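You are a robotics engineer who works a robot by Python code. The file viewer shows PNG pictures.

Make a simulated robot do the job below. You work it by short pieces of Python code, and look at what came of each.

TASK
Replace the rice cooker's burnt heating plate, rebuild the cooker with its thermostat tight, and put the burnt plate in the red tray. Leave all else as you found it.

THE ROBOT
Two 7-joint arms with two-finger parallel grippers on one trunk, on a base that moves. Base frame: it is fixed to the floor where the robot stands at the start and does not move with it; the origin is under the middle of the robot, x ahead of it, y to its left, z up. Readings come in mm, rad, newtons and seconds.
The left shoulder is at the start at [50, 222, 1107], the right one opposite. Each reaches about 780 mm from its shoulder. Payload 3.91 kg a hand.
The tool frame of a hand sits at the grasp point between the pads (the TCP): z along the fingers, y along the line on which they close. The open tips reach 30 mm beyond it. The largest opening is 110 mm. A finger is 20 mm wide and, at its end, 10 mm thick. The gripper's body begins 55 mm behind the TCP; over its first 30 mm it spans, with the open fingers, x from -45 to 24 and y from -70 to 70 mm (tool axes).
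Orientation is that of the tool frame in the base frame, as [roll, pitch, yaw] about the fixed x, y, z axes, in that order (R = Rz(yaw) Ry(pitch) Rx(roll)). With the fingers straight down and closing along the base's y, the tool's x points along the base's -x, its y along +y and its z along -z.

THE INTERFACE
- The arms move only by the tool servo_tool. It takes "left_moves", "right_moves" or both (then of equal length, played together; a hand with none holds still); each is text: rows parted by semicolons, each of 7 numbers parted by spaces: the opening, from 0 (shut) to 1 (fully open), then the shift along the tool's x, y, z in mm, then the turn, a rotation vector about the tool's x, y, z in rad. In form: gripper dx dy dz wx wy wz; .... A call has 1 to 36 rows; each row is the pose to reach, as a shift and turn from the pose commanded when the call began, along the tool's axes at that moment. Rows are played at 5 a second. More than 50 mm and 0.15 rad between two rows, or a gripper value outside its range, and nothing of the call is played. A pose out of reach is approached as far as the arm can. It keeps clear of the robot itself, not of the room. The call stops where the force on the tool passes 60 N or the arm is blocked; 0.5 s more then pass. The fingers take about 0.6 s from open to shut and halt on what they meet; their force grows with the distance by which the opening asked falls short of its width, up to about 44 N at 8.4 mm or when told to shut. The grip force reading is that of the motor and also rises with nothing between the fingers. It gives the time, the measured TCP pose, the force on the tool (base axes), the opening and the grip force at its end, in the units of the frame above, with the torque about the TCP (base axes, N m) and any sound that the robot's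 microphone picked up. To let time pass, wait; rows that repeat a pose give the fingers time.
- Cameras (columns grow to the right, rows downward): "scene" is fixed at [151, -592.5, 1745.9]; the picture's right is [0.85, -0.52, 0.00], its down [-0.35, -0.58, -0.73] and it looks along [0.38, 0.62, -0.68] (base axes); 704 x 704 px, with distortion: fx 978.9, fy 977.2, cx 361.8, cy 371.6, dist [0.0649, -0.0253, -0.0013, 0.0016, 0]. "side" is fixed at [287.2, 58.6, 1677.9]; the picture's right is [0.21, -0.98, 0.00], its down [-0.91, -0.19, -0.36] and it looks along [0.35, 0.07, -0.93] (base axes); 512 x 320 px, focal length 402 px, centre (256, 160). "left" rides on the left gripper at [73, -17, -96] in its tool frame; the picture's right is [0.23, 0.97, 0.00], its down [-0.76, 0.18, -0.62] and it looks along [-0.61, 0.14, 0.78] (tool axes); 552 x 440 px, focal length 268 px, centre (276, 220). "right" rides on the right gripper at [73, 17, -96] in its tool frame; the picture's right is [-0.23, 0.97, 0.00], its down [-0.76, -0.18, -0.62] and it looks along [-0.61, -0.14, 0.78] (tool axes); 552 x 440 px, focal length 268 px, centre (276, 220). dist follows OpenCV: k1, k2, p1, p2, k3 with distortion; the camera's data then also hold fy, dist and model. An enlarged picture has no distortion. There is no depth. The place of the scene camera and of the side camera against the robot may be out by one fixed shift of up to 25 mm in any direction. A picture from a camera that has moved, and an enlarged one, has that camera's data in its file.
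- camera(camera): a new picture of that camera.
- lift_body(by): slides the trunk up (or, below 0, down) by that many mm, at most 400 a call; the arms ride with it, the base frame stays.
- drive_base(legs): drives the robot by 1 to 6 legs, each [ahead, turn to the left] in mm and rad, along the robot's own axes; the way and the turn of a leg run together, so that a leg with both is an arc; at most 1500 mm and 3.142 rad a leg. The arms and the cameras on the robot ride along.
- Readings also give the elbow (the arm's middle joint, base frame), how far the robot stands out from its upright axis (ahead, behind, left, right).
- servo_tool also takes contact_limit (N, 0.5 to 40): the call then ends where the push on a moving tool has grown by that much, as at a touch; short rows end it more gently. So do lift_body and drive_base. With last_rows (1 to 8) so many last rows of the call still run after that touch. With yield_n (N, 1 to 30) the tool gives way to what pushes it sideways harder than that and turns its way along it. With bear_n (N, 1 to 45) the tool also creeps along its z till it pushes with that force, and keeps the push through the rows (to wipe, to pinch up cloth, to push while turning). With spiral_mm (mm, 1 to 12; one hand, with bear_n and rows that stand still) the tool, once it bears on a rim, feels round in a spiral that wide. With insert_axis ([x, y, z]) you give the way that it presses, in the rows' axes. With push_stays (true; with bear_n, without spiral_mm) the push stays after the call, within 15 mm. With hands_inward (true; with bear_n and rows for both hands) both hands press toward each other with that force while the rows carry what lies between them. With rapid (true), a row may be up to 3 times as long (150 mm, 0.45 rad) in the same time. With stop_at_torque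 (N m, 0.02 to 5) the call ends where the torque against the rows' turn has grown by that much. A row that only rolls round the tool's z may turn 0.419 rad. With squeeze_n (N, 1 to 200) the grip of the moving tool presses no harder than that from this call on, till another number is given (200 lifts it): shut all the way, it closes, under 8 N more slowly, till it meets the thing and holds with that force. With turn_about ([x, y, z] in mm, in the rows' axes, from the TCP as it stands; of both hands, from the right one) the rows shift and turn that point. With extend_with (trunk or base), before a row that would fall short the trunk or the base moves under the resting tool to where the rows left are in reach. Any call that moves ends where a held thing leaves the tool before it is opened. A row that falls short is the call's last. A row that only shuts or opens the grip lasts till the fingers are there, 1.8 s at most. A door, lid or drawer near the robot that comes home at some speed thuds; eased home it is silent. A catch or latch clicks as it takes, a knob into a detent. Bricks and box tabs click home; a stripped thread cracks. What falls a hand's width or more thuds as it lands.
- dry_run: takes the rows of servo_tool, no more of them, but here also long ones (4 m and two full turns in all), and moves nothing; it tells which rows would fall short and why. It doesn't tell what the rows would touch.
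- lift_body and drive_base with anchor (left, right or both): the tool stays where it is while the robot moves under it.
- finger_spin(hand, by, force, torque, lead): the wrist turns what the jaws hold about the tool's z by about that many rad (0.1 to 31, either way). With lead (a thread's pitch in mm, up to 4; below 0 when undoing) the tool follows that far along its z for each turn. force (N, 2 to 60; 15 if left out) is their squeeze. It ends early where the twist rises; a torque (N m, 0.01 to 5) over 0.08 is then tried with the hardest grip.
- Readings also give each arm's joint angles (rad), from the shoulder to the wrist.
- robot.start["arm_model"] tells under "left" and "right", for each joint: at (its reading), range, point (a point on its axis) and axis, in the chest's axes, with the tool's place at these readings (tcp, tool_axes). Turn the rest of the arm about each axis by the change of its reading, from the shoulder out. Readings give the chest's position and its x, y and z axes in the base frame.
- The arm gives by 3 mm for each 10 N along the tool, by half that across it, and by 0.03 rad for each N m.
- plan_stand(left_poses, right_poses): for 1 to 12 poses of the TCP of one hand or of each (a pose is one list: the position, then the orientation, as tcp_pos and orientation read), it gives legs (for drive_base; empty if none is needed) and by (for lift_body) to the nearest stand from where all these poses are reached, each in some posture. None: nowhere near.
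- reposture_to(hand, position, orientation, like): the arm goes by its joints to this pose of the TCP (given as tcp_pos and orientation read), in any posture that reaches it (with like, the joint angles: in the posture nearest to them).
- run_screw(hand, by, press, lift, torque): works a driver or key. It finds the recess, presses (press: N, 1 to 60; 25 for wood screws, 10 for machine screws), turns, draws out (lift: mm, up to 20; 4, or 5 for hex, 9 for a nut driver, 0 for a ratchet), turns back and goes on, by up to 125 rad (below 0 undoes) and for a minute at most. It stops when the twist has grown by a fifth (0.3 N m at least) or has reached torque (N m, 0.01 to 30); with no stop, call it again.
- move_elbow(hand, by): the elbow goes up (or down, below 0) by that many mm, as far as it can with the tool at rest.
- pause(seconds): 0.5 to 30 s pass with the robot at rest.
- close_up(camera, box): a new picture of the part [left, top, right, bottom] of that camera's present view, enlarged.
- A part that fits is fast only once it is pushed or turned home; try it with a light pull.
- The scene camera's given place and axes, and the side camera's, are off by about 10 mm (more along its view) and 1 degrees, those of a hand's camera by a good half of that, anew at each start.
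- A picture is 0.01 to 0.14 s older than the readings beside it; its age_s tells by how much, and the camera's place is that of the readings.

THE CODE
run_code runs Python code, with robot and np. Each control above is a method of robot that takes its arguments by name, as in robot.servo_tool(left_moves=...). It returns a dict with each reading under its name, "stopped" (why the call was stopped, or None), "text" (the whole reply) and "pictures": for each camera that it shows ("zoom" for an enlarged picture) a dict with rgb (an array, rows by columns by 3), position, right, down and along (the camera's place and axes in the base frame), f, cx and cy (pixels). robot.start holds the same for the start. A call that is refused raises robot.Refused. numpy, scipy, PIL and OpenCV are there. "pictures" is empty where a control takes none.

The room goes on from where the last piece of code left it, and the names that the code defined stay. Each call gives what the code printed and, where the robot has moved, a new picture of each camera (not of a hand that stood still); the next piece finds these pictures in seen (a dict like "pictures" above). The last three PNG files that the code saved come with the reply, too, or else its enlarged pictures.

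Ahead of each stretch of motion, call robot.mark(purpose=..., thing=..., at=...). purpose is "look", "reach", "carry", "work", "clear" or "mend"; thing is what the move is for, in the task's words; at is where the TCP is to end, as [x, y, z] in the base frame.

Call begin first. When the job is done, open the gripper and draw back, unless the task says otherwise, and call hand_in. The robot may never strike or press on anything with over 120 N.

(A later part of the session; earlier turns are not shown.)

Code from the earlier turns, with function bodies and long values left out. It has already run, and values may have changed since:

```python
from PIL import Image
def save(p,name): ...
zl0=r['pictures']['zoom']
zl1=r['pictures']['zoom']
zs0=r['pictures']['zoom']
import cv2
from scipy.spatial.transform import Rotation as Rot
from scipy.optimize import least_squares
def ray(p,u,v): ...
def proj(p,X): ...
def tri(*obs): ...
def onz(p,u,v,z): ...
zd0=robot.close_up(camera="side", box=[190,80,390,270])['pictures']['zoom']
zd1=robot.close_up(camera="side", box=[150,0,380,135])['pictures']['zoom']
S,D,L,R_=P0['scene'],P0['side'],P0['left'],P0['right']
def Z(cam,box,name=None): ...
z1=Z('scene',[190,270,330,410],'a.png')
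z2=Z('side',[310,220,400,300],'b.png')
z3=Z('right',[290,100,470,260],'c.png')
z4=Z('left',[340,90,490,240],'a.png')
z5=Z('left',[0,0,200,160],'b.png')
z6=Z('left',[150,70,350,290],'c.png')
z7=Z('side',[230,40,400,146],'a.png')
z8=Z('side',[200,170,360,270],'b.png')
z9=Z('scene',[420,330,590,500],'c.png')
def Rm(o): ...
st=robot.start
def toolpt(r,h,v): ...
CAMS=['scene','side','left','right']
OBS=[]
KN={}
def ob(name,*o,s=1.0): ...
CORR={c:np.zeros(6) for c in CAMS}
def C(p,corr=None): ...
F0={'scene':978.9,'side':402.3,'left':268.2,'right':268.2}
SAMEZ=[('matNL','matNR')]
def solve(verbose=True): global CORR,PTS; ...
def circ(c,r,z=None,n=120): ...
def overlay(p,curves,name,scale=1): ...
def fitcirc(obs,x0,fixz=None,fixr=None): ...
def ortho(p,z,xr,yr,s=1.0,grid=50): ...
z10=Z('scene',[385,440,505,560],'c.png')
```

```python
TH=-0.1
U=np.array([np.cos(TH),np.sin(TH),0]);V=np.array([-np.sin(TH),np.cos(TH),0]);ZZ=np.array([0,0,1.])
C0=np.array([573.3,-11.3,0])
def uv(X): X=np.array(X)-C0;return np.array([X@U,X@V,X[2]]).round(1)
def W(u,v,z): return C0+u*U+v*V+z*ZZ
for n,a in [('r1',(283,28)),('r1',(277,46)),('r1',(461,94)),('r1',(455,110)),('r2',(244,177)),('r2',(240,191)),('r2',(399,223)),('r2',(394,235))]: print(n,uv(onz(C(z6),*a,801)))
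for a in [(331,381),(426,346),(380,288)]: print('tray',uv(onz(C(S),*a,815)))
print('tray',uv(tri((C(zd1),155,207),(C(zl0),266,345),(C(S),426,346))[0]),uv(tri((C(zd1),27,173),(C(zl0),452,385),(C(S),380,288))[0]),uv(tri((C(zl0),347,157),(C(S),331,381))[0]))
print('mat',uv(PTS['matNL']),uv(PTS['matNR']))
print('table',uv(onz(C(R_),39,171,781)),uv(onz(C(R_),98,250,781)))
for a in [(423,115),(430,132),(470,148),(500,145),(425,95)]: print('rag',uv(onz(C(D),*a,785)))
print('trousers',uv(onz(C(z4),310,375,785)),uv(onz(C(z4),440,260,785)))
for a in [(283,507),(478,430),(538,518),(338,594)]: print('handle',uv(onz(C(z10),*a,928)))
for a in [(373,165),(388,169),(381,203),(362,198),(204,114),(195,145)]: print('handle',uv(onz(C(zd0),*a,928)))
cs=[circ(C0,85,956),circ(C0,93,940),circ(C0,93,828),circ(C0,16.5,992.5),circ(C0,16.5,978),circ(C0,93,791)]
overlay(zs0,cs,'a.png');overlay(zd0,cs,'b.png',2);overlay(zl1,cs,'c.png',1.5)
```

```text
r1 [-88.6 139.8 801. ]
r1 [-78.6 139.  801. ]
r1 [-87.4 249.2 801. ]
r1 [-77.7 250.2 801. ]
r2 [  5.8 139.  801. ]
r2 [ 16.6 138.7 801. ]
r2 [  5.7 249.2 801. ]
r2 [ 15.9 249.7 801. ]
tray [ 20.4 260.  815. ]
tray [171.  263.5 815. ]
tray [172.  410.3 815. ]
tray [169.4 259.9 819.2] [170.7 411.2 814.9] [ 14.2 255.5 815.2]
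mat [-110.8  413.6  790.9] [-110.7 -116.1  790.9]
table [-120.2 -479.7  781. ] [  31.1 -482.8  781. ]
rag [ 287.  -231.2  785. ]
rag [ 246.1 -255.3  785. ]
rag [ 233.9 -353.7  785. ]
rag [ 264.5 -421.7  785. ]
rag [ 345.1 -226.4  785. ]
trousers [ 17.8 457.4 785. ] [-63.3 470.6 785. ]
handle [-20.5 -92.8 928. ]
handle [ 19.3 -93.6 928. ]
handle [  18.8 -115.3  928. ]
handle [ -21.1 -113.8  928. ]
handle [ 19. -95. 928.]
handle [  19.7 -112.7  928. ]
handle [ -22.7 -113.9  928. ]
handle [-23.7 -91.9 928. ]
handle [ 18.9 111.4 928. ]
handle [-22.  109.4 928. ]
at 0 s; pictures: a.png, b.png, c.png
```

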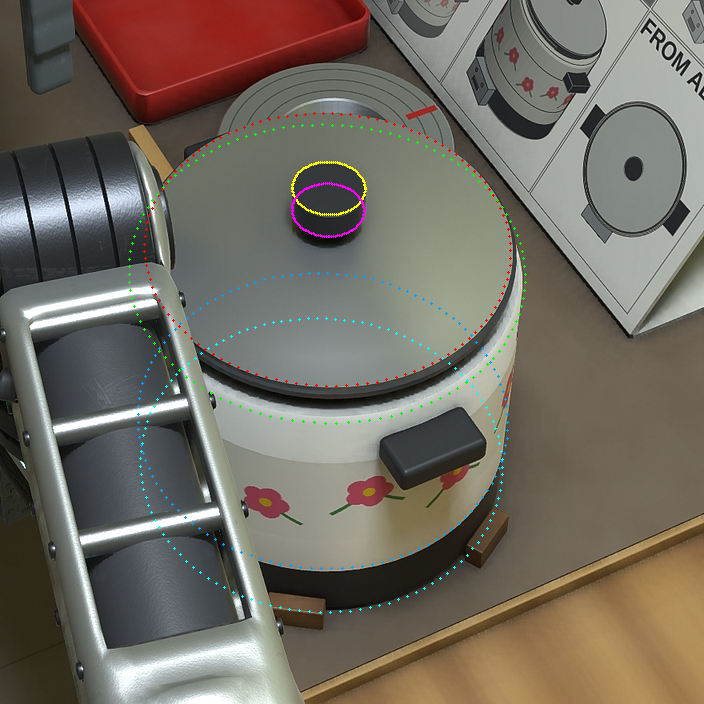

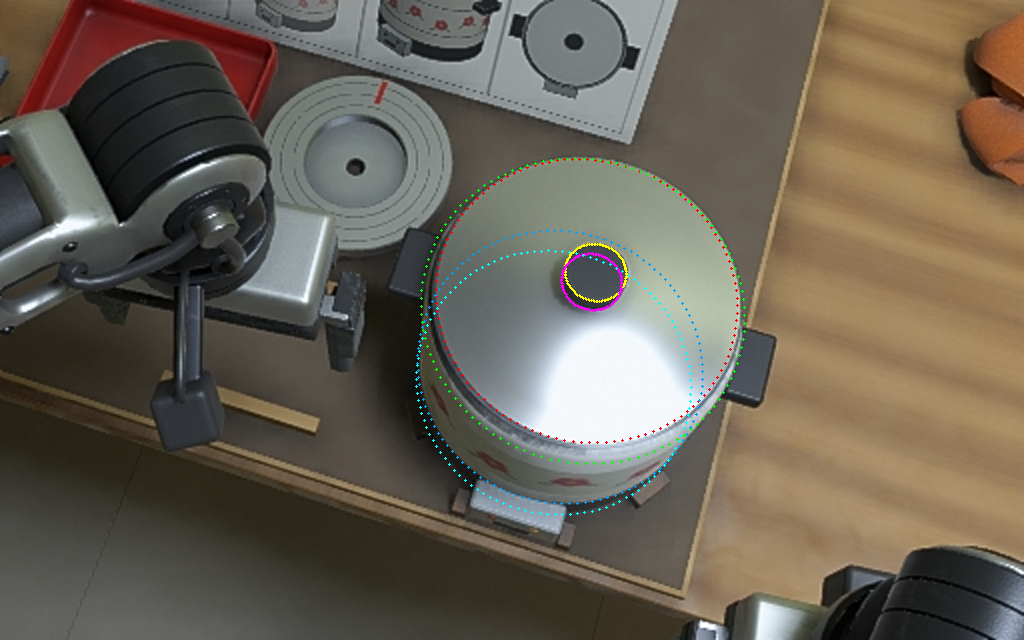

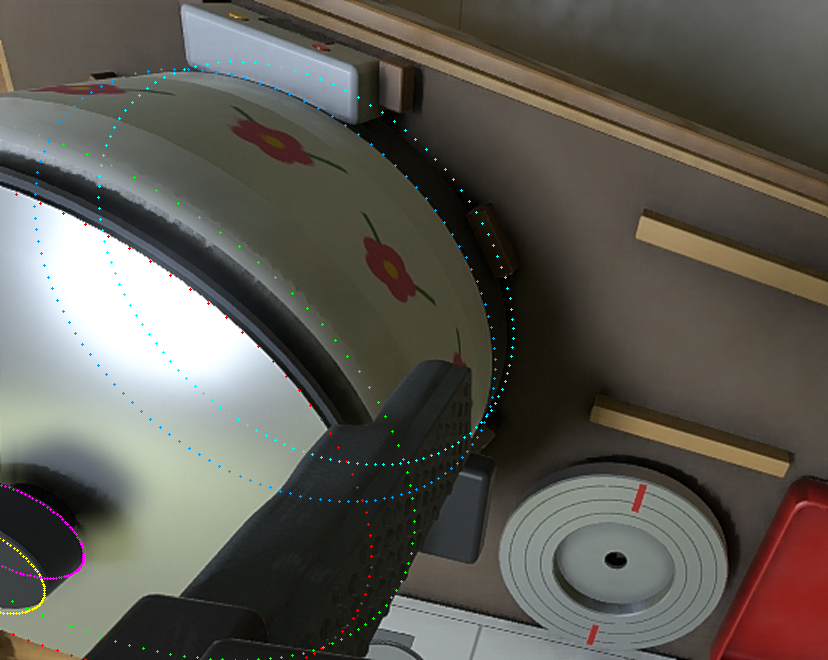

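```python
from scipy.spatial.transform import Slerp
LAST=robot.start
GR={'left':1.0,'right':1.0}
RD=np.diag([-1.,1,-1])
def Rz(a): return Rot.from_rotvec([0,0,a]).as_matrix()
def down(yaw): return Rz(yaw)@RD
def pose(h,r=None):
    r=r or LAST
    return np.array(r[h+'_tcp_pos'],float),Rm(r[h+'_orientation'])
def show(r,hs=('left','right')):
    global LAST
    LAST={**LAST,**r}
    print('t',r.get('clock'),'stopped:',r['stopped'])
    for h in hs:
        if h+'_tcp_pos' not in r: continue
        p,R=pose(h,r)
        print(' ',h,p,'uv',uv(p)[:2],'rot',Rot.from_matrix(R@RD.T).as_euler('zyx')[::-1].round(3),'F',r[h+'_wrist_force'],'T',r[h+'_torque'],'w',r[h+'_width'],'gf',r[h+'_finger_force'])
    for l in r['text'].split('\n'):
        if not l.startswith(('left_','right_','clock','trunk t','robot x','stands out','chest')): print('  |',l)
    return r
def plan(h,wps,v=200,w=0.62,acc=450,blend=25,vend=None):
    """wps: list of (pos,R or None,opening mm or None). Returns poses at 5 Hz."""
    p0,R0=pose(h);P=[p0];Rs=[R0];G=[GR[h]]
    for p,R,g in wps:
        P.append(np.array(p,float));Rs.append(Rs[-1] if R is None else R);G.append(G[-1] if g is None else g/110)
    Ls=[max(np.linalg.norm(P[i+1]-P[i]),Rot.from_matrix(Rs[i].T@Rs[i+1]).magnitude()*v/w,abs(G[i+1]-G[i])*60,0.5) for i in range(len(wps))]
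    s=np.r_[0,np.cumsum(Ls)];ss=np.linspace(0,s[-1],1500);P=np.array(P)
    lin=lambda q:np.stack([np.interp(q,s,P[:,k]) for k in range(3)],-1)
    X=lin(ss)
    for i in range(1,len(P)-1):
        b=blend[i-1] if hasattr(blend,'__len__') else blend
        b=min(b,Ls[i-1]*(0.9 if i==1 else 0.5),Ls[i]*(0.9 if i==len(P)-2 else 0.5))
        if b<=0: continue
        m=abs(ss-s[i])<b;t=((ss[m]-s[i]+b)/(2*b))[:,None]
        X[m]=(1-t)**2*lin(s[i]-b)+2*t*(1-t)*P[i]+t*t*lin(s[i]+b)
    vel=np.minimum(v,np.minimum(np.sqrt(2*acc*(ss+0.2)),np.sqrt(2*acc*0.6*(s[-1]-ss+0.2))))
    T=np.r_[0,np.cumsum(np.diff(ss)/(0.5*(vel[1:]+vel[:-1])))]
    n=max(1,int(np.ceil(T[-1]/0.2)));q=np.interp(np.arange(1,n+1)/n*T[-1],T,ss);q=np.clip(q,0,s[-1])
    sl=Slerp(s,Rot.from_matrix(np.array(Rs)))
    return [(np.array([np.interp(a,ss,X[:,k]) for k in range(3)]),sl(a).as_matrix(),float(np.interp(a,s,G))) for a in q]
def rows(h,tr):
    p0,R0=pose(h)
    return '; '.join('%.4f '%g+' '.join('%.2f'%a for a in R0.T@(p-p0))+' '+' '.join('%.4f'%a for a in Rot.from_matrix(R0.T@R).as_rotvec()) for p,R,g in tr)
def hold(h,n): p,R=pose(h);return [(p,R,GR[h])]*n
def play(left=None,right=None,dry=False,**kw):
    T={h:t for h,t in(('left',left),('right',right)) if t};n=max(len(t) for t in T.values())
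    T={h:t+[t[-1]]*(n-len(t)) for h,t in T.items()}
    a={h+'_moves':rows(h,t) for h,t in T.items()}
    if dry:
        print('rows',n,robot.dry_run(**a)['text']);return
    r=robot.servo_tool(**a,**kw)
    for h,t in T.items(): GR[h]=t[-1][2]
    return show(r,tuple(T))
def grip(h,mm,**kw):
    r=robot.servo_tool(**{h+'_moves':'%.4f 0 0 0 0 0 0'%(mm/110)},**kw);GR[h]=mm/110
    return show(r,(h,))
def mark(purpose,thing,at): robot.mark(purpose=purpose,thing=thing,at=[round(float(a),1) for a in at])
def p6(p,R): return [float(a) for a in p]+[float(a) for a in Rot.from_matrix(R).as_euler('xyz')]
print('side table leg',onz(C(S),150,588,0), 'corner',tri((C(S),121,379),(C(D),114,255)), 'table leg',onz(C(R_),197,75,0))
r=robot.plan_stand(left_poses=[p6(W(0,0,1006),down(TH)),p6(W(101,124,835),down(TH)),p6(W(95,385,835),down(TH)),p6(W(-74,342,840),down(TH)),p6(W(0,50,880),down(TH))],
  right_poses=[p6(W(0,0,880),down(TH)),p6(W(0,-85,1090),down(TH)),p6(W(120,-460,900),down(TH))])
print(r['text'])
```

```text
side table leg [380.559 647.564   0.   ] corner (array([349.961, 320.349, 896.372]), array([9.153, 9.153])) table leg [ 441.392 -453.24     0.   ]
legs: [[225.0, 0.0]]
by: 0.0
at 0 s; pictures: scene, side
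```

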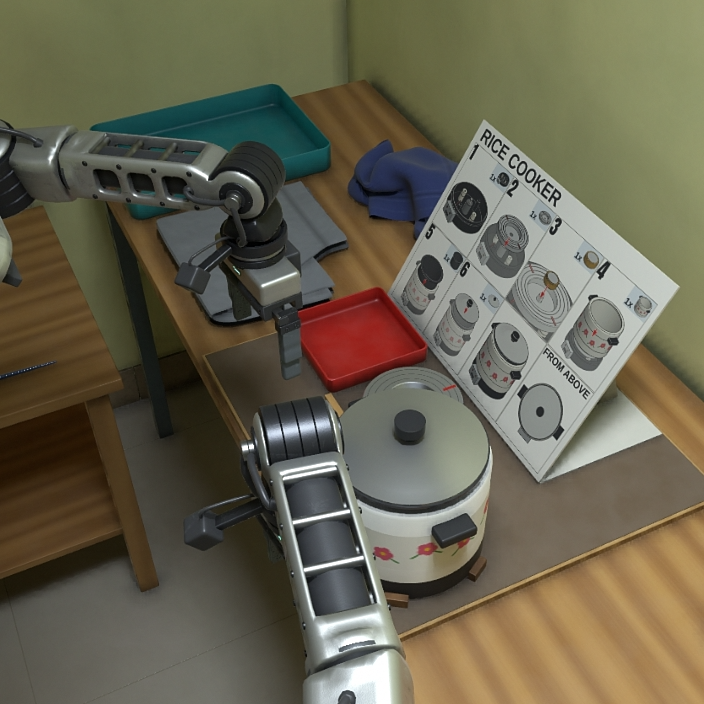

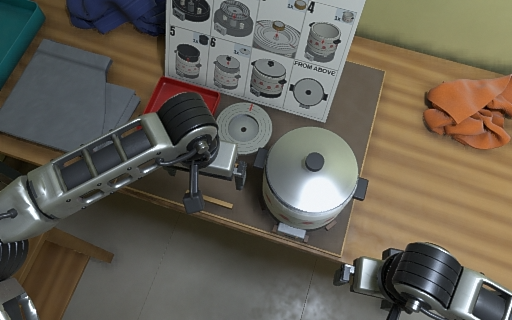

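```python
AM=robot.start['arm_model']
def fk(h,q,chest):
    m=AM[h];R=np.eye(3);t=np.zeros(3);J=[]
    for i in range(7):
        a=np.array(m['axis'][i]);p=np.array(m['point'][i]);J.append(R@p+t+chest)
        Ri=Rot.from_rotvec(a/np.linalg.norm(a)*(q[i]-m['at'][i])).as_matrix()
        t=t+R@(p-Ri@p);R=R@Ri
    return R@np.array(m['tcp'])+t+chest,R@np.array(m['tool_axes']).T,np.array(J)
def ik(h,p,R,chest,q0=None):
    m=AM[h];q0=np.array(m['at'] if q0 is None else q0);lo,hi=np.array(m['range']).T
    def f(q):
        a,B,J=fk(h,q,chest);return np.r_[a-p,300*Rot.from_matrix(R.T@B).as_rotvec(),0.5*(q-q0)[:6]]
    s=least_squares(f,np.clip(q0,lo+1e-3,hi-1e-3),bounds=(lo,hi));return s.x.round(2),round(np.linalg.norm(s.fun[:6]),1)
tests=[('left',W(0,0,1006),TH),('left',W(101,124,835),TH),('left',W(50,175,835),TH-1.57),('left',W(50,175,835),TH+1.57),('left',W(95,385,835),TH),('left',W(45,335,835),TH-1.57),('left',W(-74,342,840),TH),('left',W(0,50,880),TH),('left',W(-50,0,880),TH-1.57),('right',W(0,0,880),TH),('right',W(0,0,880),TH+1.57),('right',W(0,-85,1090),TH),('right',W(120,-460,900),TH),('right',W(-20,-300,900),TH)]
for h,p,y in tests:
    r=robot.plan_stand(**{h+'_poses':[p6(p,down(y))]})
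    print(h,uv(p),round(y,2),r['text'].replace('\n',' '),ik(h,p,down(y),np.array([150,0,1108.])))
```

```text
left [   0.    0. 1006.] -0.1 legs: [[150.0, 0.0]] by: 0.0 (array([ 1.87,  0.2 , -1.66,  1.54, -1.27,  1.56, -1.92]), np.float64(0.0))
left [101. 124. 835.] -0.1 legs: [[225.0, 0.0]] by: 0.0 (array([ 1.56,  0.32, -1.85,  1.19, -1.47,  1.3 , -2.39]), np.float64(0.0))
left [ 50. 175. 835.] -1.67 legs: [[150.0, 0.0]] by: 0.0 (array([ 2.02,  0.31, -2.57,  1.95, -1.83,  0.65, -3.  ]), np.float64(113.9))
left [ 50. 175. 835.] 1.47 legs: [[150.0, 0.0]] by: 0.0 (array([ 1.59,  0.57, -1.88,  1.52, -1.53,  1.28, -0.74]), np.float64(0.0))
left [ 95. 385. 835.] -0.1 legs: [[225.0, 0.0]] by: 0.0 (array([ 1.56,  0.75, -1.88,  1.01, -1.41,  1.3 , -3.  ]), np.float64(0.0))
left [ 45. 335. 835.] -1.67 legs: [[150.0, 0.0]] by: 0.0 (array([ 1.92,  0.68, -2.57,  1.98, -2.16,  0.8 , -3.  ]), np.float64(170.9))
left [-74. 342. 840.] -0.1 legs: [[75.0, 0.0]] by: 0.0 (array([ 1.68,  1.25, -1.97,  1.95, -1.65,  1.29, -2.54]), np.float64(0.0))
left [ -0.  50. 880.] -0.1 legs: [[0.0, -0.785], [106.1, 0.0], [0.0, 0.785]] by: 0.0 (array([ 1.67,  0.35, -1.81,  1.67, -1.5 ,  1.35, -1.93]), np.float64(0.0))
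left [-50.  -0. 880.] -1.67 legs: [[75.0, 0.0]] by: 0.0 (array([ 1.79,  0.19, -1.93,  1.94, -1.57,  1.21, -3.  ]), np.float64(47.4))
right [  0.   0. 880.] -0.1 legs: [[0.0, 0.785], [106.1, 0.0], [0.0, -0.785]] by: 0.0 (array([ 1.59,  0.28, -1.72,  1.63, -1.56,  1.42, -1.69]), np.float64(0.0))
right [  0.   0. 880.] 1.47 legs: [[0.0, 0.785], [106.1, 0.0], [0.0, -0.785]] by: 0.0 (array([ 1.72,  0.26, -1.87,  1.79, -1.57,  1.29, -3.  ]), np.float64(45.7))
right [  -0.  -85. 1090.] -0.1 legs: [[75.0, 0.0]] by: 100.0 (array([ 1.97,  0.51, -1.51,  1.67, -1.19,  1.78, -1.83]), np.float64(0.0))
right [ 120. -460.  900.] -0.1 legs: [[0.0, -0.785], [212.1, 0.0], [0.0, 0.785]] by: 0.0 (array([ 1.64,  1.07, -1.75,  1.13, -1.49,  1.48, -3.  ]), np.float64(0.0))
right [ -20. -300.  900.] -0.1 legs: [[75.0, 0.0]] by: 0.0 (array([ 1.67,  1.26, -1.75,  2.06, -1.58,  1.48, -2.24]), np.float64(0.0))
at 0 s; pictures: scene, side
```

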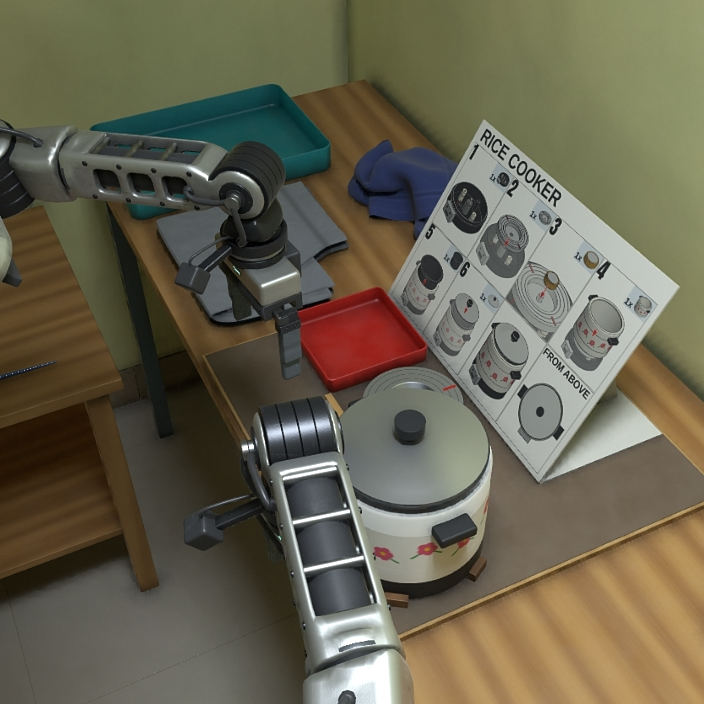

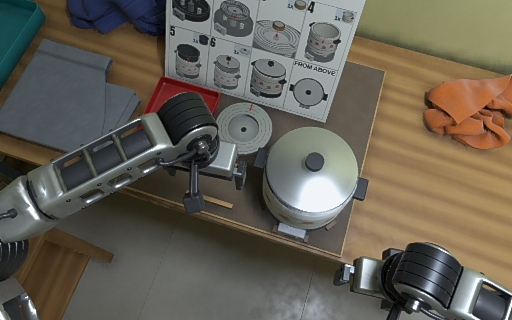

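```python
mark('reach','rice cooker lid',W(0,0,1006))
r=show(robot.drive_base(legs=[[165,0]]))
print(r['robot x, y, heading'],r['chest position'])
for k,p in r['pictures'].items(): print(k,p['position'])
```

```text
t 1.7 stopped: None
  left [ 666.   169.  1029.6] uv [ 74.2 188.7] rot [-0.002 -0.001 -0.002] F [0.3, -0.6, -0.1] T [0.0, -0.01, 0.01] w 110.1 gf 0.0
  right [ 547.9 -144.6 1008.3] uv [ -12.  -135.2] rot [ 0.001 -0.    -0.002] F [-0.8, 0.0, 0.8] T [0.02, 0.02, -0.01] w 109.9 gf 0.1
[168.2, -1.0, -0.003] [170.1, -0.4, 1107.6]
at 2 s; pictures: scene, right, left, side
```

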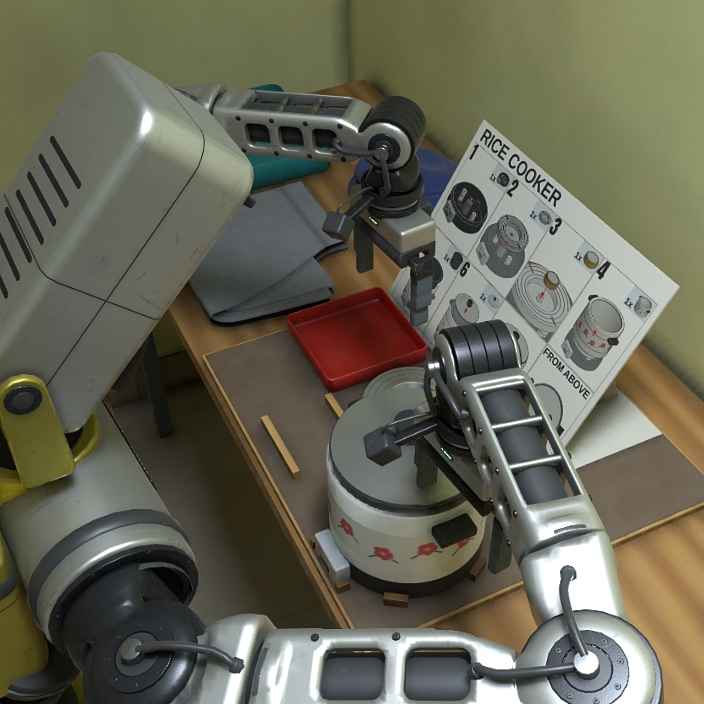

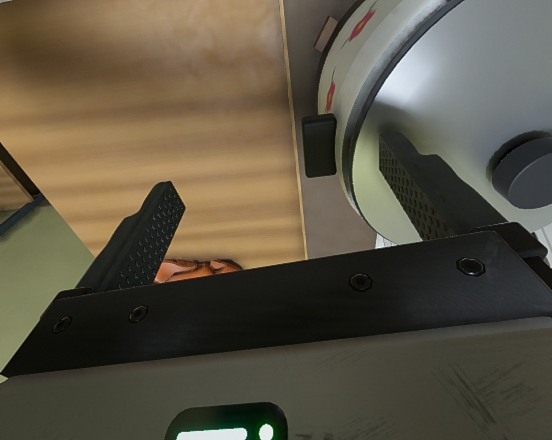

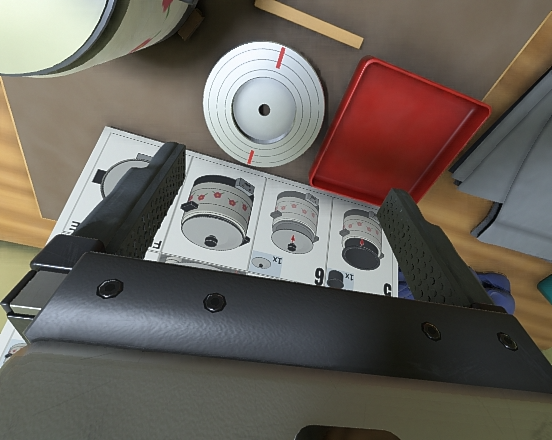

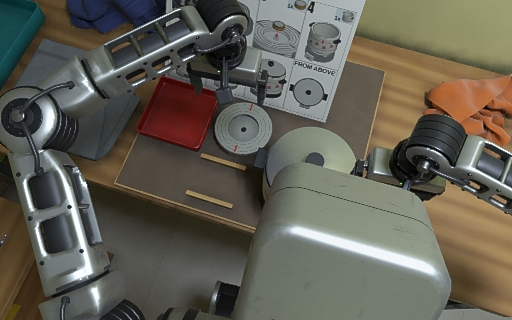

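```python
st1=dict(LAST)
y1=Z('left',[180,10,390,190],'a.png')
y2=Z('left',[20,100,280,300],'b.png')
y3=Z('right',[280,0,552,250],'c.png')
```

```text
at 2 s; pictures: a.png, b.png, c.png
```

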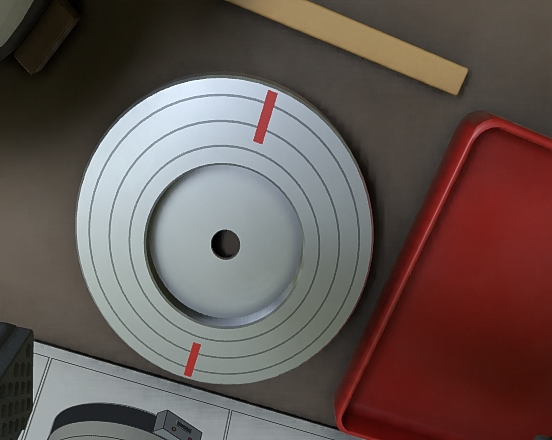

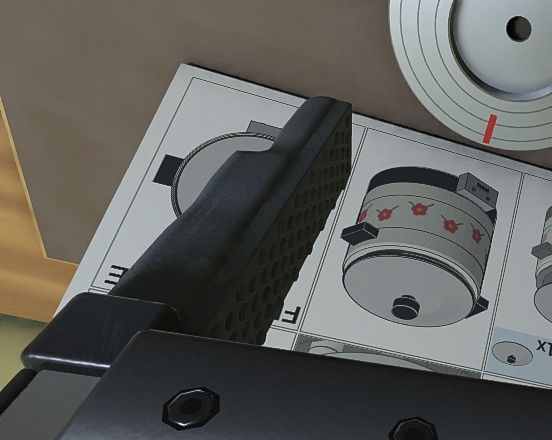

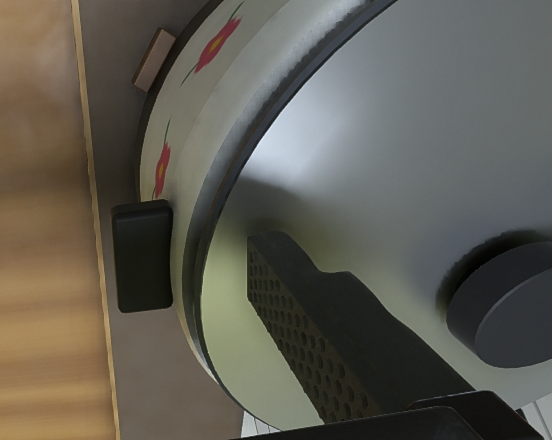

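```python
y4=Z('side',[160,90,320,215],'a.png')
y5=Z('scene',[250,380,490,620],'b.png')
y6=Z('scene',[335,220,455,340],'c.png')
```

```text
at 2 s; pictures: a.png, b.png, c.png
```

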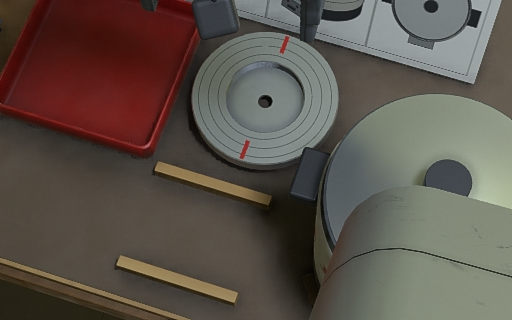

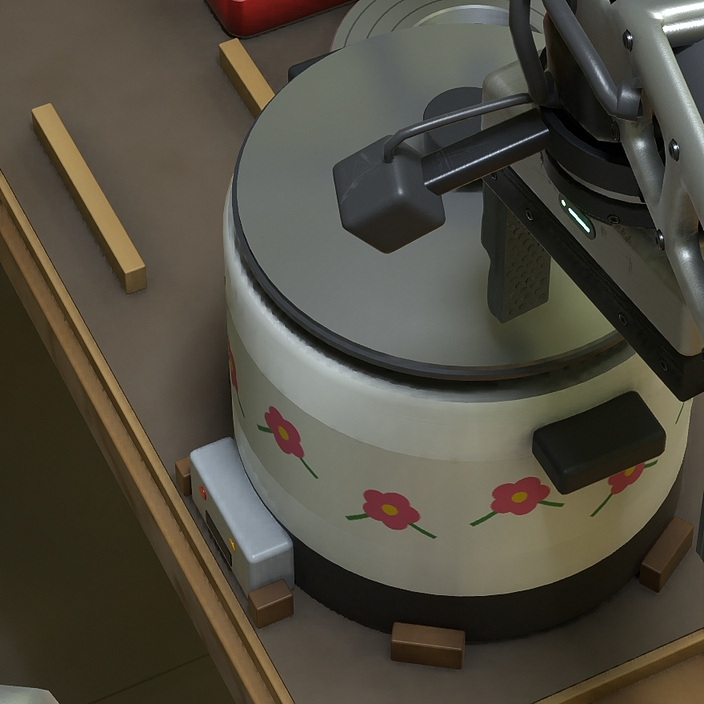

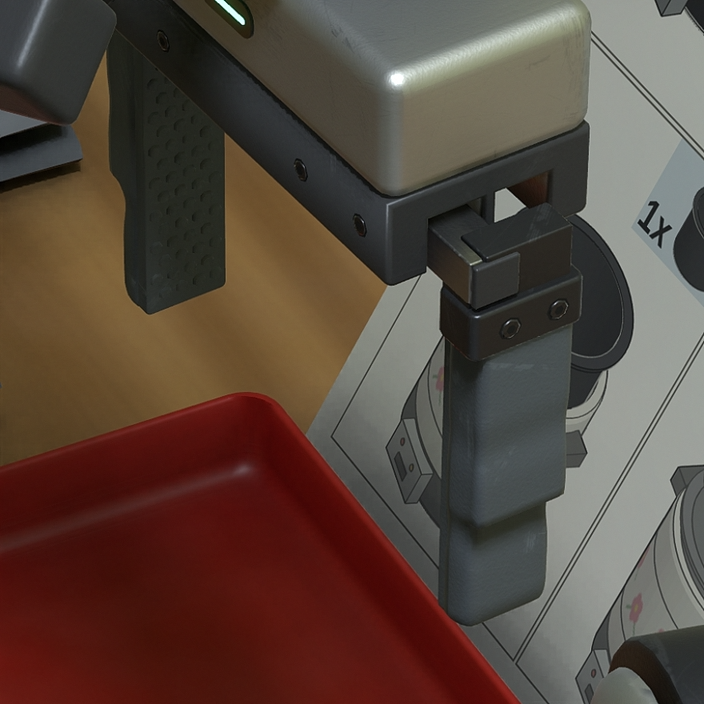

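```python
OBS[:]=[o for o in OBS if not(o[0] in('rail1R',) or (o[0] in('cardB2','cardBR') and o[1]['cam']=='side'))]
def redc(p,u,v,rad=30):
    im=p['rgb'].astype(float);Y,X=np.mgrid[:im.shape[0],:im.shape[1]]
    m=((X-u)**2+(Y-v)**2<rad**2)&(im[...,0]>1.6*im[...,1])&(im[...,0]>60)
    return p,X[m].mean(),Y[m].mean()
ob('hole',(y1,225.5,244),(y4,265,101.5))
ob('redfar',redc(y1,193,360),redc(y4,285,45,14))
ob('rednear',redc(y1,266,117,35),redc(y4,245,150,14),redc(zl0,196,174,20))
ob('cardBR',(y2,192,77));ob('cardB3',(y2,365,128));ob('cardB2',(y2,522,174));ob('cardM3',(y2,298,333))
ob('matFR',(y2,47,259),(z7,466,95))
ob('r2a',(y1,460,95),(z6,394,235),(y4,157,162),(y5,237,38))
ob('r2b',(y1,468,68),(z6,399,222),(y4,154,171),(y5,220,44))
ob('r1a',(z6,277,46),(y4,238,293),(y5,146,266))
ob('r1b',(z6,283,27),(y4,236,304),(y5,126,273))
ob('r1c',(z6,455,110),(y4,119,256),(y5,50,104))
ob('redlamp',(y5,203,493));ob('yellamp',(y5,232,545))
ob('flowerB',(y5,283,432));ob('flowerA',(y5,389,511),(y3,216,46))
ob('flowerZ',(y5,518,497),(y3,162,173))
ob('g3',(y5,503,323),s=1.5);KN['g3']=toolpt(st1,'right',(10,55,30))
ob('g4',(y5,548,303),s=1.5);KN['g4']=toolpt(st1,'right',(-10,55,30))
ob('f6',(y6,147,316),s=1.5);KN['f6']=toolpt(st1,'left',(10,55,30))
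ob('f7',(y6,226,287),s=1.5);KN['f7']=toolpt(st1,'left',(-10,55,30))
SAMEZ+=[('matNR','matFR'),('r1a','r1b'),('r1a','r1c'),('r1a','r2a'),('r2a','r2b'),('redfar','rednear')]
solve()
print('knob',fitcirc([(zs0,[(292,190),(329,163),(366,187),(331,213)]),(zd0,[(282,137),(298,122),(313,137),(298,152)]),(y3,[(475,342),(490,308),(530,278),(515,368),(484,361)])],[573,-12,990,15]))
print('lid',fitcirc([(zs0,[(329,113),(514,240),(335,387),(200,342),(215,140),(460,345),(450,150)]),(zd0,[(217,150),(295,79),(370,150),(293,221)]),(z5,[(0,202),(150,263),(250,338),(338,438)]),(y3,[(201,300),(228,192),(398,0),(290,98),(240,403)]),(y5,[(239,200),(300,310)])],[573,-12,960,80]))
print('plate',fitcirc([(zs0,[(330,63),(250,88),(430,100)]),(z7,[(45,189),(127,265),(100,209)]),(zl0,[(65,228),(170,152),(279,235),(90,176),(250,180)]),(y1,[(77,228),(220,77),(371,235),(225,384)])],[692,150,818,60]))
print('well',fitcirc([(z7,[(43,223),(87,266),(41,307)]),(zl0,[(116,236),(172,198),(231,240),(172,284)]),(y1,[(144,243),(224,163),(304,245),(226,328)])],[692,150,818,30]))
```

```text
r2b left [-1.243  1.972]
r1b side [-2.354 -0.568]
cost 44.53482620693063
scene [  8.936  -7.282 -16.28   -0.016   0.      0.014] [2.956 3.46  2.04  0.003 0.003 0.002]
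side [ 7.858 -3.105  0.305 -0.     0.017 -0.005] [4.003 3.259 1.852 0.004 0.005 0.002]
left [-4.177 -2.884 -0.554 -0.012 -0.016  0.005] [0.78  0.675 0.97  0.003 0.004 0.003]
right [ 2.148  3.603 -2.572 -0.005 -0.006  0.005] [0.973 1.096 1.547 0.004 0.004 0.004]
cardB2 [784.5 170.2 800.1] [1.1 1.2 1.7]
cardB3 [773.   69.4 801.6] [0.9 1.1 1.6]
cardBR [762.3 -30.2 802.3] [0.9 1.1 1.5]
cardM3 [838.7  63.4 914.9] [0.9 0.8 1.3]
cardknob [797.7  16.9 854.4] [1.2 1.2 1.9]
flowerA [501.8 -71.9 873.5] [0.7 0.8 1.4]
flowerB [482.7 -27.2 884.9] [0.7 0.9 1.2]
flowerC [487.   20.7 874.8] [0.8 1.1 2.1]
flowerZ [540.8 -99.8 885.9] [0.9 1.  1.9]
hole [693.5 150.6 805. ] [1.1 1.  2.3]
knob [574.3 -12.3 991.9] [1.1 1.3 1.9]
matFR [ 943.3 -171.   789.2] [2.  1.8 2.3]
matNL [505.8 412.1 789.2] [1.3 3.1 2.4]
matNR [ 450.9 -118.1  789.2] [1.  1.1 2.3]
r1a [509.2 134.7 803.1] [0.8 1.  1.1]
r1b [499.4 135.8 803.2] [0.8 1.  1.1]
r1c [520.3 244.2 803.1] [0.9 1.1 1.1]
r2a [614.3 234.4 803.1] [0.8 1.1 1.1]
r2b [604.9 234.4 803.1] [0.8 1.1 1.1]
redfar [749.6 144.4 816.3] [0.8 1.  1.4]
redlamp [467.   11.7 812.4] [0.7 1.  1.2]
rednear [637.3 157.  816.3] [0.7 1.  1.4]
yellamp [464.  -16.3 812.9] [0.8 1.  1.2]
knob (array([574.2, -11.8, 991.5,  17.1]), array([-0.7, -0.3,  0.5, -2.4,  0.2, -0.7, -0.5,  1.5,  0.5,  0.8,  0.1,
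        0.4,  0.4]))
lid (array([574.5, -12.4, 955.3,  86.7]), array([-0.2,  1. , -1.2, -2.6, -0.5, -2.1, -0.3,  0.7, -0.5,  0.6, -0.6,
       -0.1,  2. ,  1.3, -0.7,  0.6,  1.3,  0.8,  1.2,  0.6, -0.7, -0.4]))
plate (array([694.5, 151.3, 813.1,  68.1]), array([ 0.7,  0.5, -0.7, -0.2,  0.5,  0.9, -0.5, -0. , -0.2, -0.3,  1.4,
       -0. , -0.3, -1.5, -0.2]))
well (array([694.4, 151.2, 813.7,  36.6]), array([ 0.2,  0.3, -0.1, -0.9, -0.8,  0.8, -0.5,  0.9,  0.6, -0.5,  0. ]))
at 2 s; pictures: none, as the robot has not moved
```

```python
TH=-0.104
U=np.array([np.cos(TH),np.sin(TH),0]);V=np.array([-np.sin(TH),np.cos(TH),0]);C0=np.array([574.3,-12.2,0])
R0=down(TH)
tl=plan('left',[(W(0,0,1045),R0,62),(W(0,0,1006),R0,62)],blend=25)
tr=plan('right',[(W(0,-185,1020),R0,40)],v=120)
play(tl,tr,dry=True)
mark('reach','rice cooker lid',W(0,0,1006))
r=play(tl,tr)
```

```text
rows 9 every row is in reach
t 3.9 stopped: None
  left [ 575.2  -13.2 1006. ] uv [ 1.  -0.9] rot [ 0.003 -0.003 -0.104] F [0.3, 0.2, 0.8] T [0.04, 0.03, 0.0] w 62.0 gf 0.0
  right [ 556.  -195.9 1019.9] uv [   0.9 -184.6] rot [ 0.002 -0.    -0.1  ] F [0.5, -0.3, 0.1] T [0.01, 0.01, 0.0] w 39.6 gf 0.0
  | left joints allow a turn about the tool's z of: [1.047, -5.411]
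  | right joints allow a turn about the tool's z of: [5.236, -1.047]
at 4 s; pictures: scene, right, left, side
```

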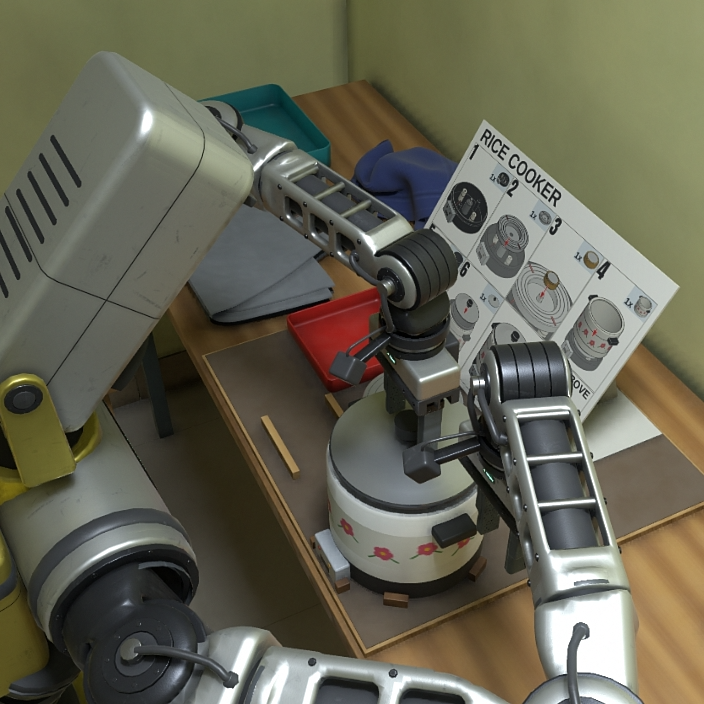

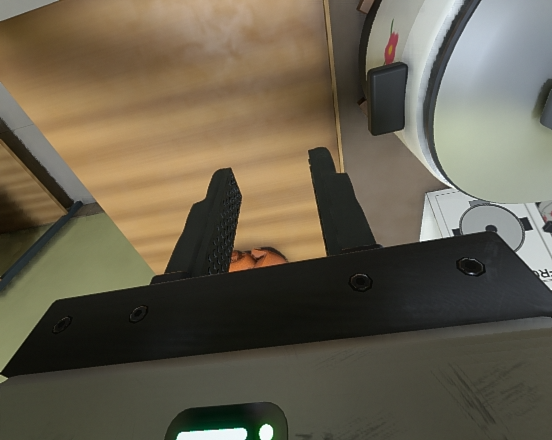

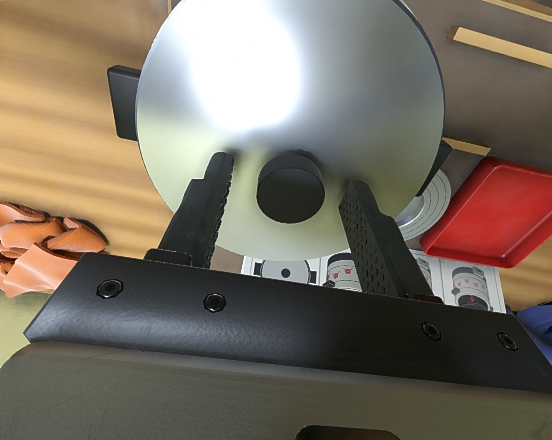

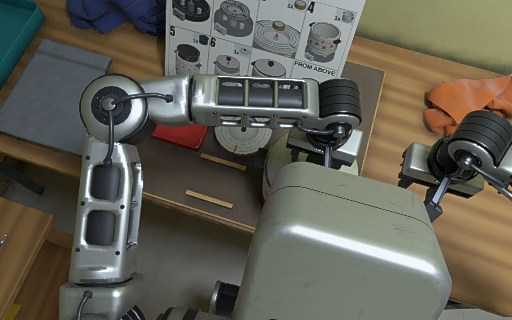

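```python
def cam(c):
    p=robot.camera(camera=c)['pictures'][c];p['cam']=c;return p
Lk=cam('left');Rk=cam('right');st2=dict(LAST)
k1=Z('left',[210,120,380,255])
overlay(k1,[circ(C0,17,991.5),circ(C0,17,977.5)],'a.png')
overlay(Lk,[circ(C0,86,956),circ(C0,17,991.5),circ(W(-74,342,0),86,790)],'b.png',2)
overlay(Rk,[circ(C0,86,956),circ(C0,88,951),circ(C0,93,940)],'c.png',2)
```

```text
at 4 s; pictures: a.png, b.png, c.png
```

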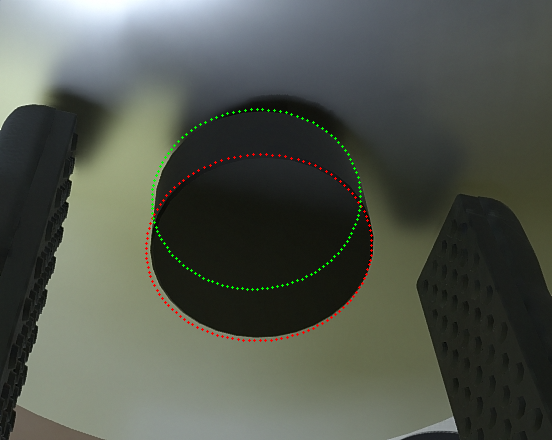

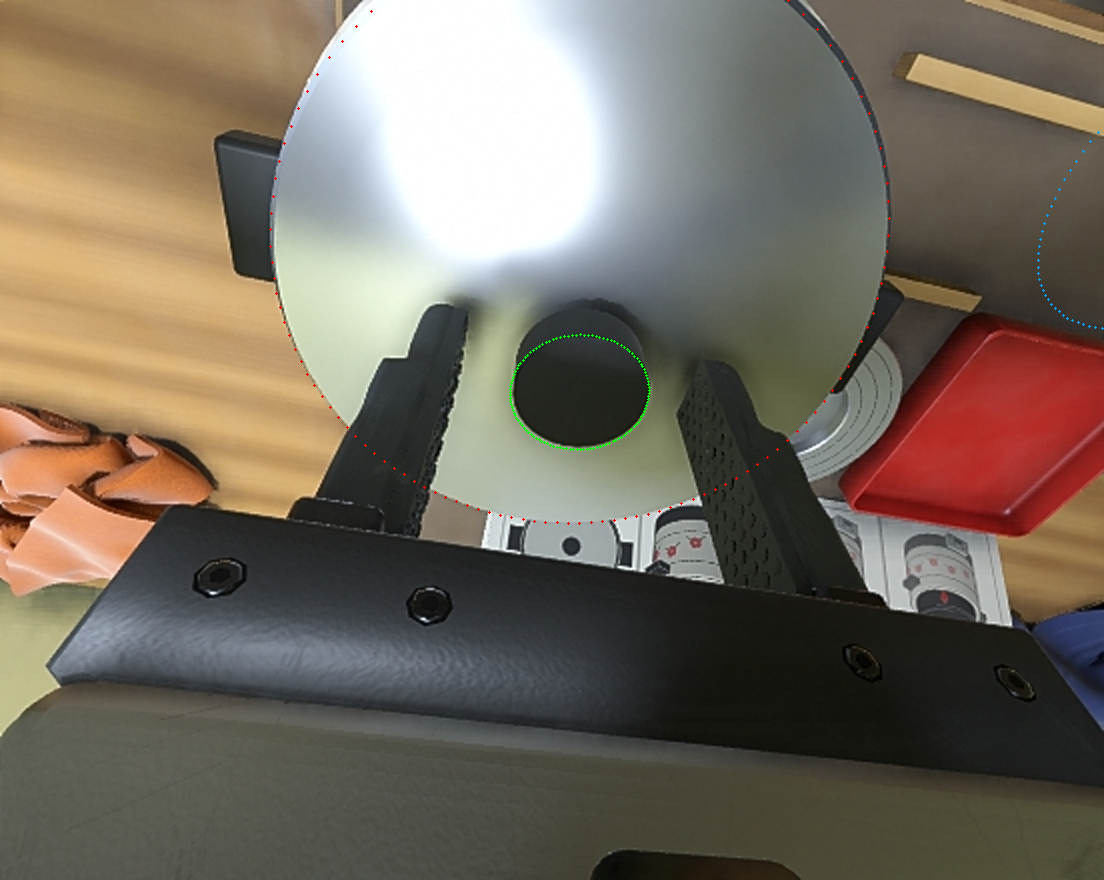

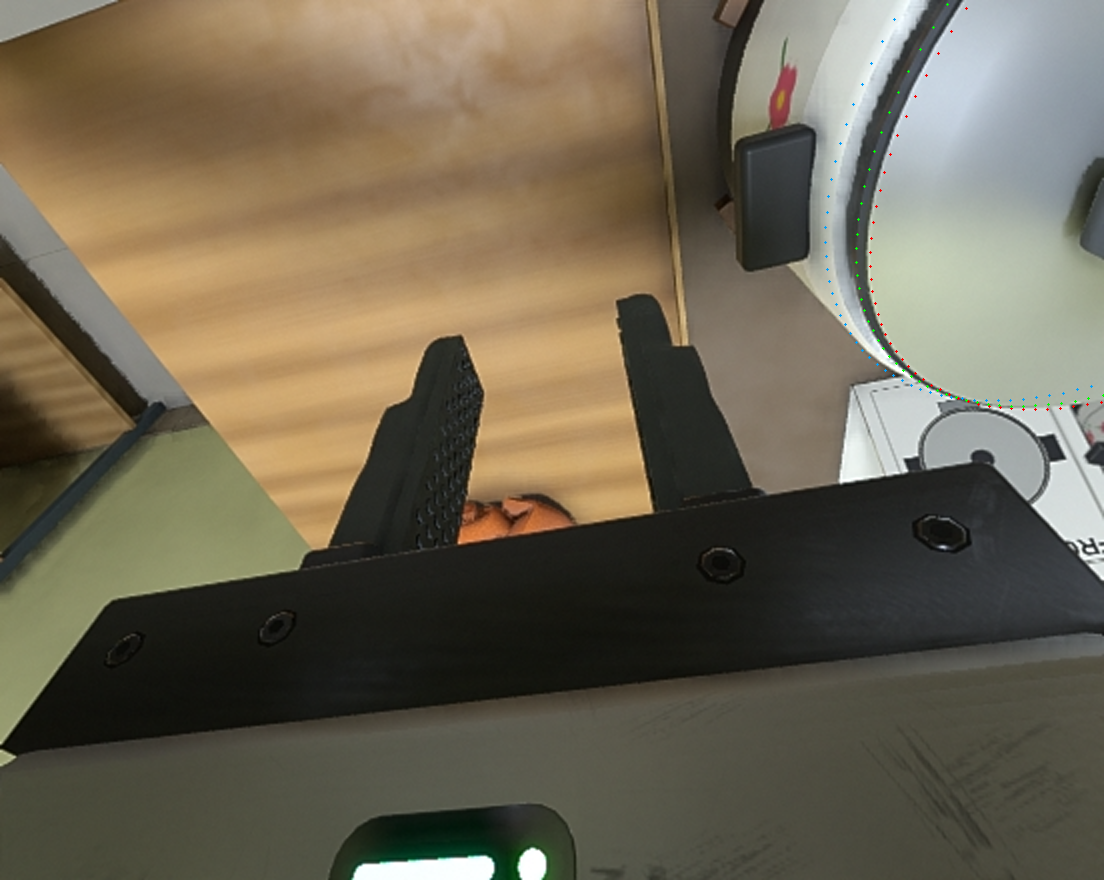

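```python
r=grip('left',0,squeeze_n=30)
LID_HOME=pose('left')
assert 28<r['left_width']<38
LIDP=W(-74,342,858)
tl=plan('left',[(W(0,0,1050),R0,None),(W(-50,215,1020),R0,None),(W(-74,342,925),R0,None),(LIDP,R0,None)],blend=[25,50,35])
play(tl,dry=True)
mark('carry','rice cooker lid',W(-74,342,846))
r=play(tl)
```

```text
t 5.0 stopped: None
  left [ 575.   -13.4 1005.9] uv [ 0.8 -1.1] rot [ 0.003 -0.003 -0.104] F [-0.3, -0.8, -0.3] T [0.0, 0.03, -0.02] w 33.0 gf 27.6
  | left joints allow a turn about the tool's z of: [1.047, -5.411]
rows 15 every row is in reach
t 8.5 stopped: None
  left [538.5 337.  857.2] uv [-71.9 343.6] rot [-0.006  0.002 -0.105] F [1.0, 0.0, -2.5] T [0.0, -0.01, 0.01] w 33.0 gf 27.0
  | left joints allow a turn about the tool's z of: [0.349, -5.411]
at 8 s; pictures: scene, left, side
```

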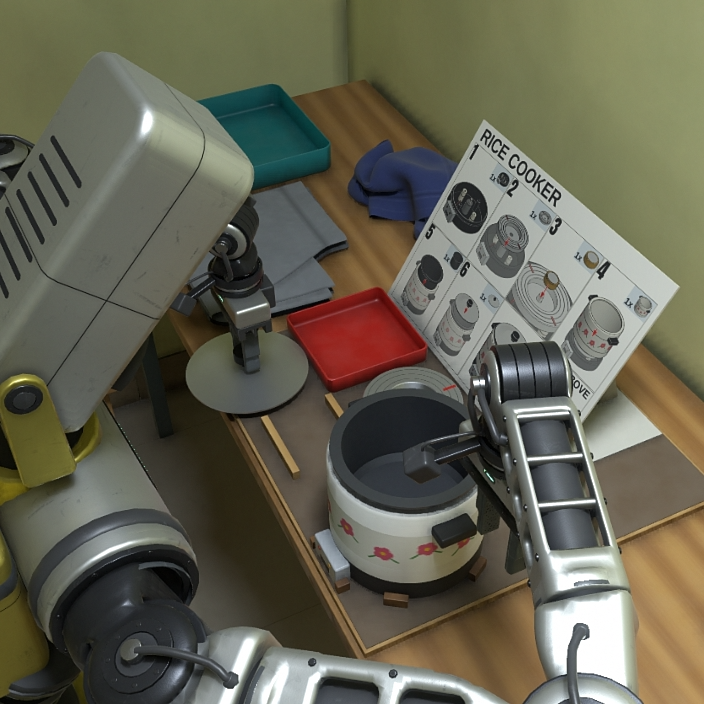

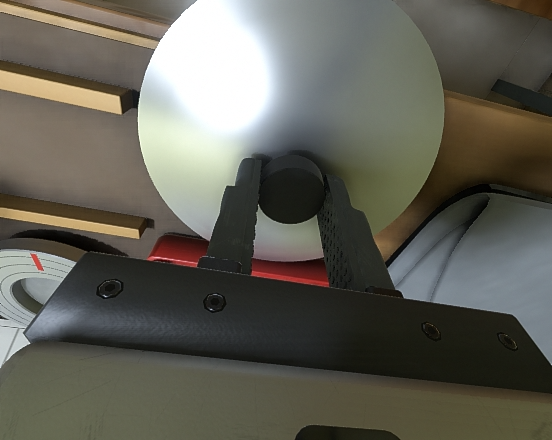

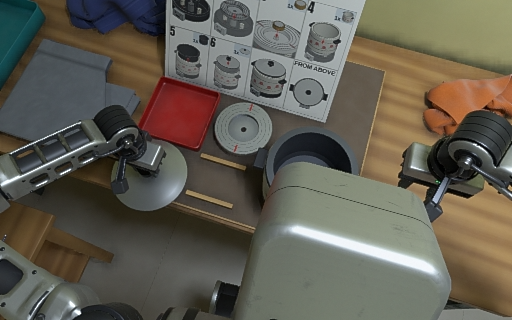

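```python
a=Z('scene',[175,300,345,440],'a.png')
p1=Z('scene',[320,375,500,555]);p2=Z('right',[330,0,552,230])
cs=[circ(C0,88,954),circ(C0,74,954),circ(C0,93,940),circ(C0,72,870)]
overlay(p1,cs,'b.png');overlay(p2,cs,'c.png',1.6)
```

```text
at 8 s; pictures: a.png, b.png, c.png
```

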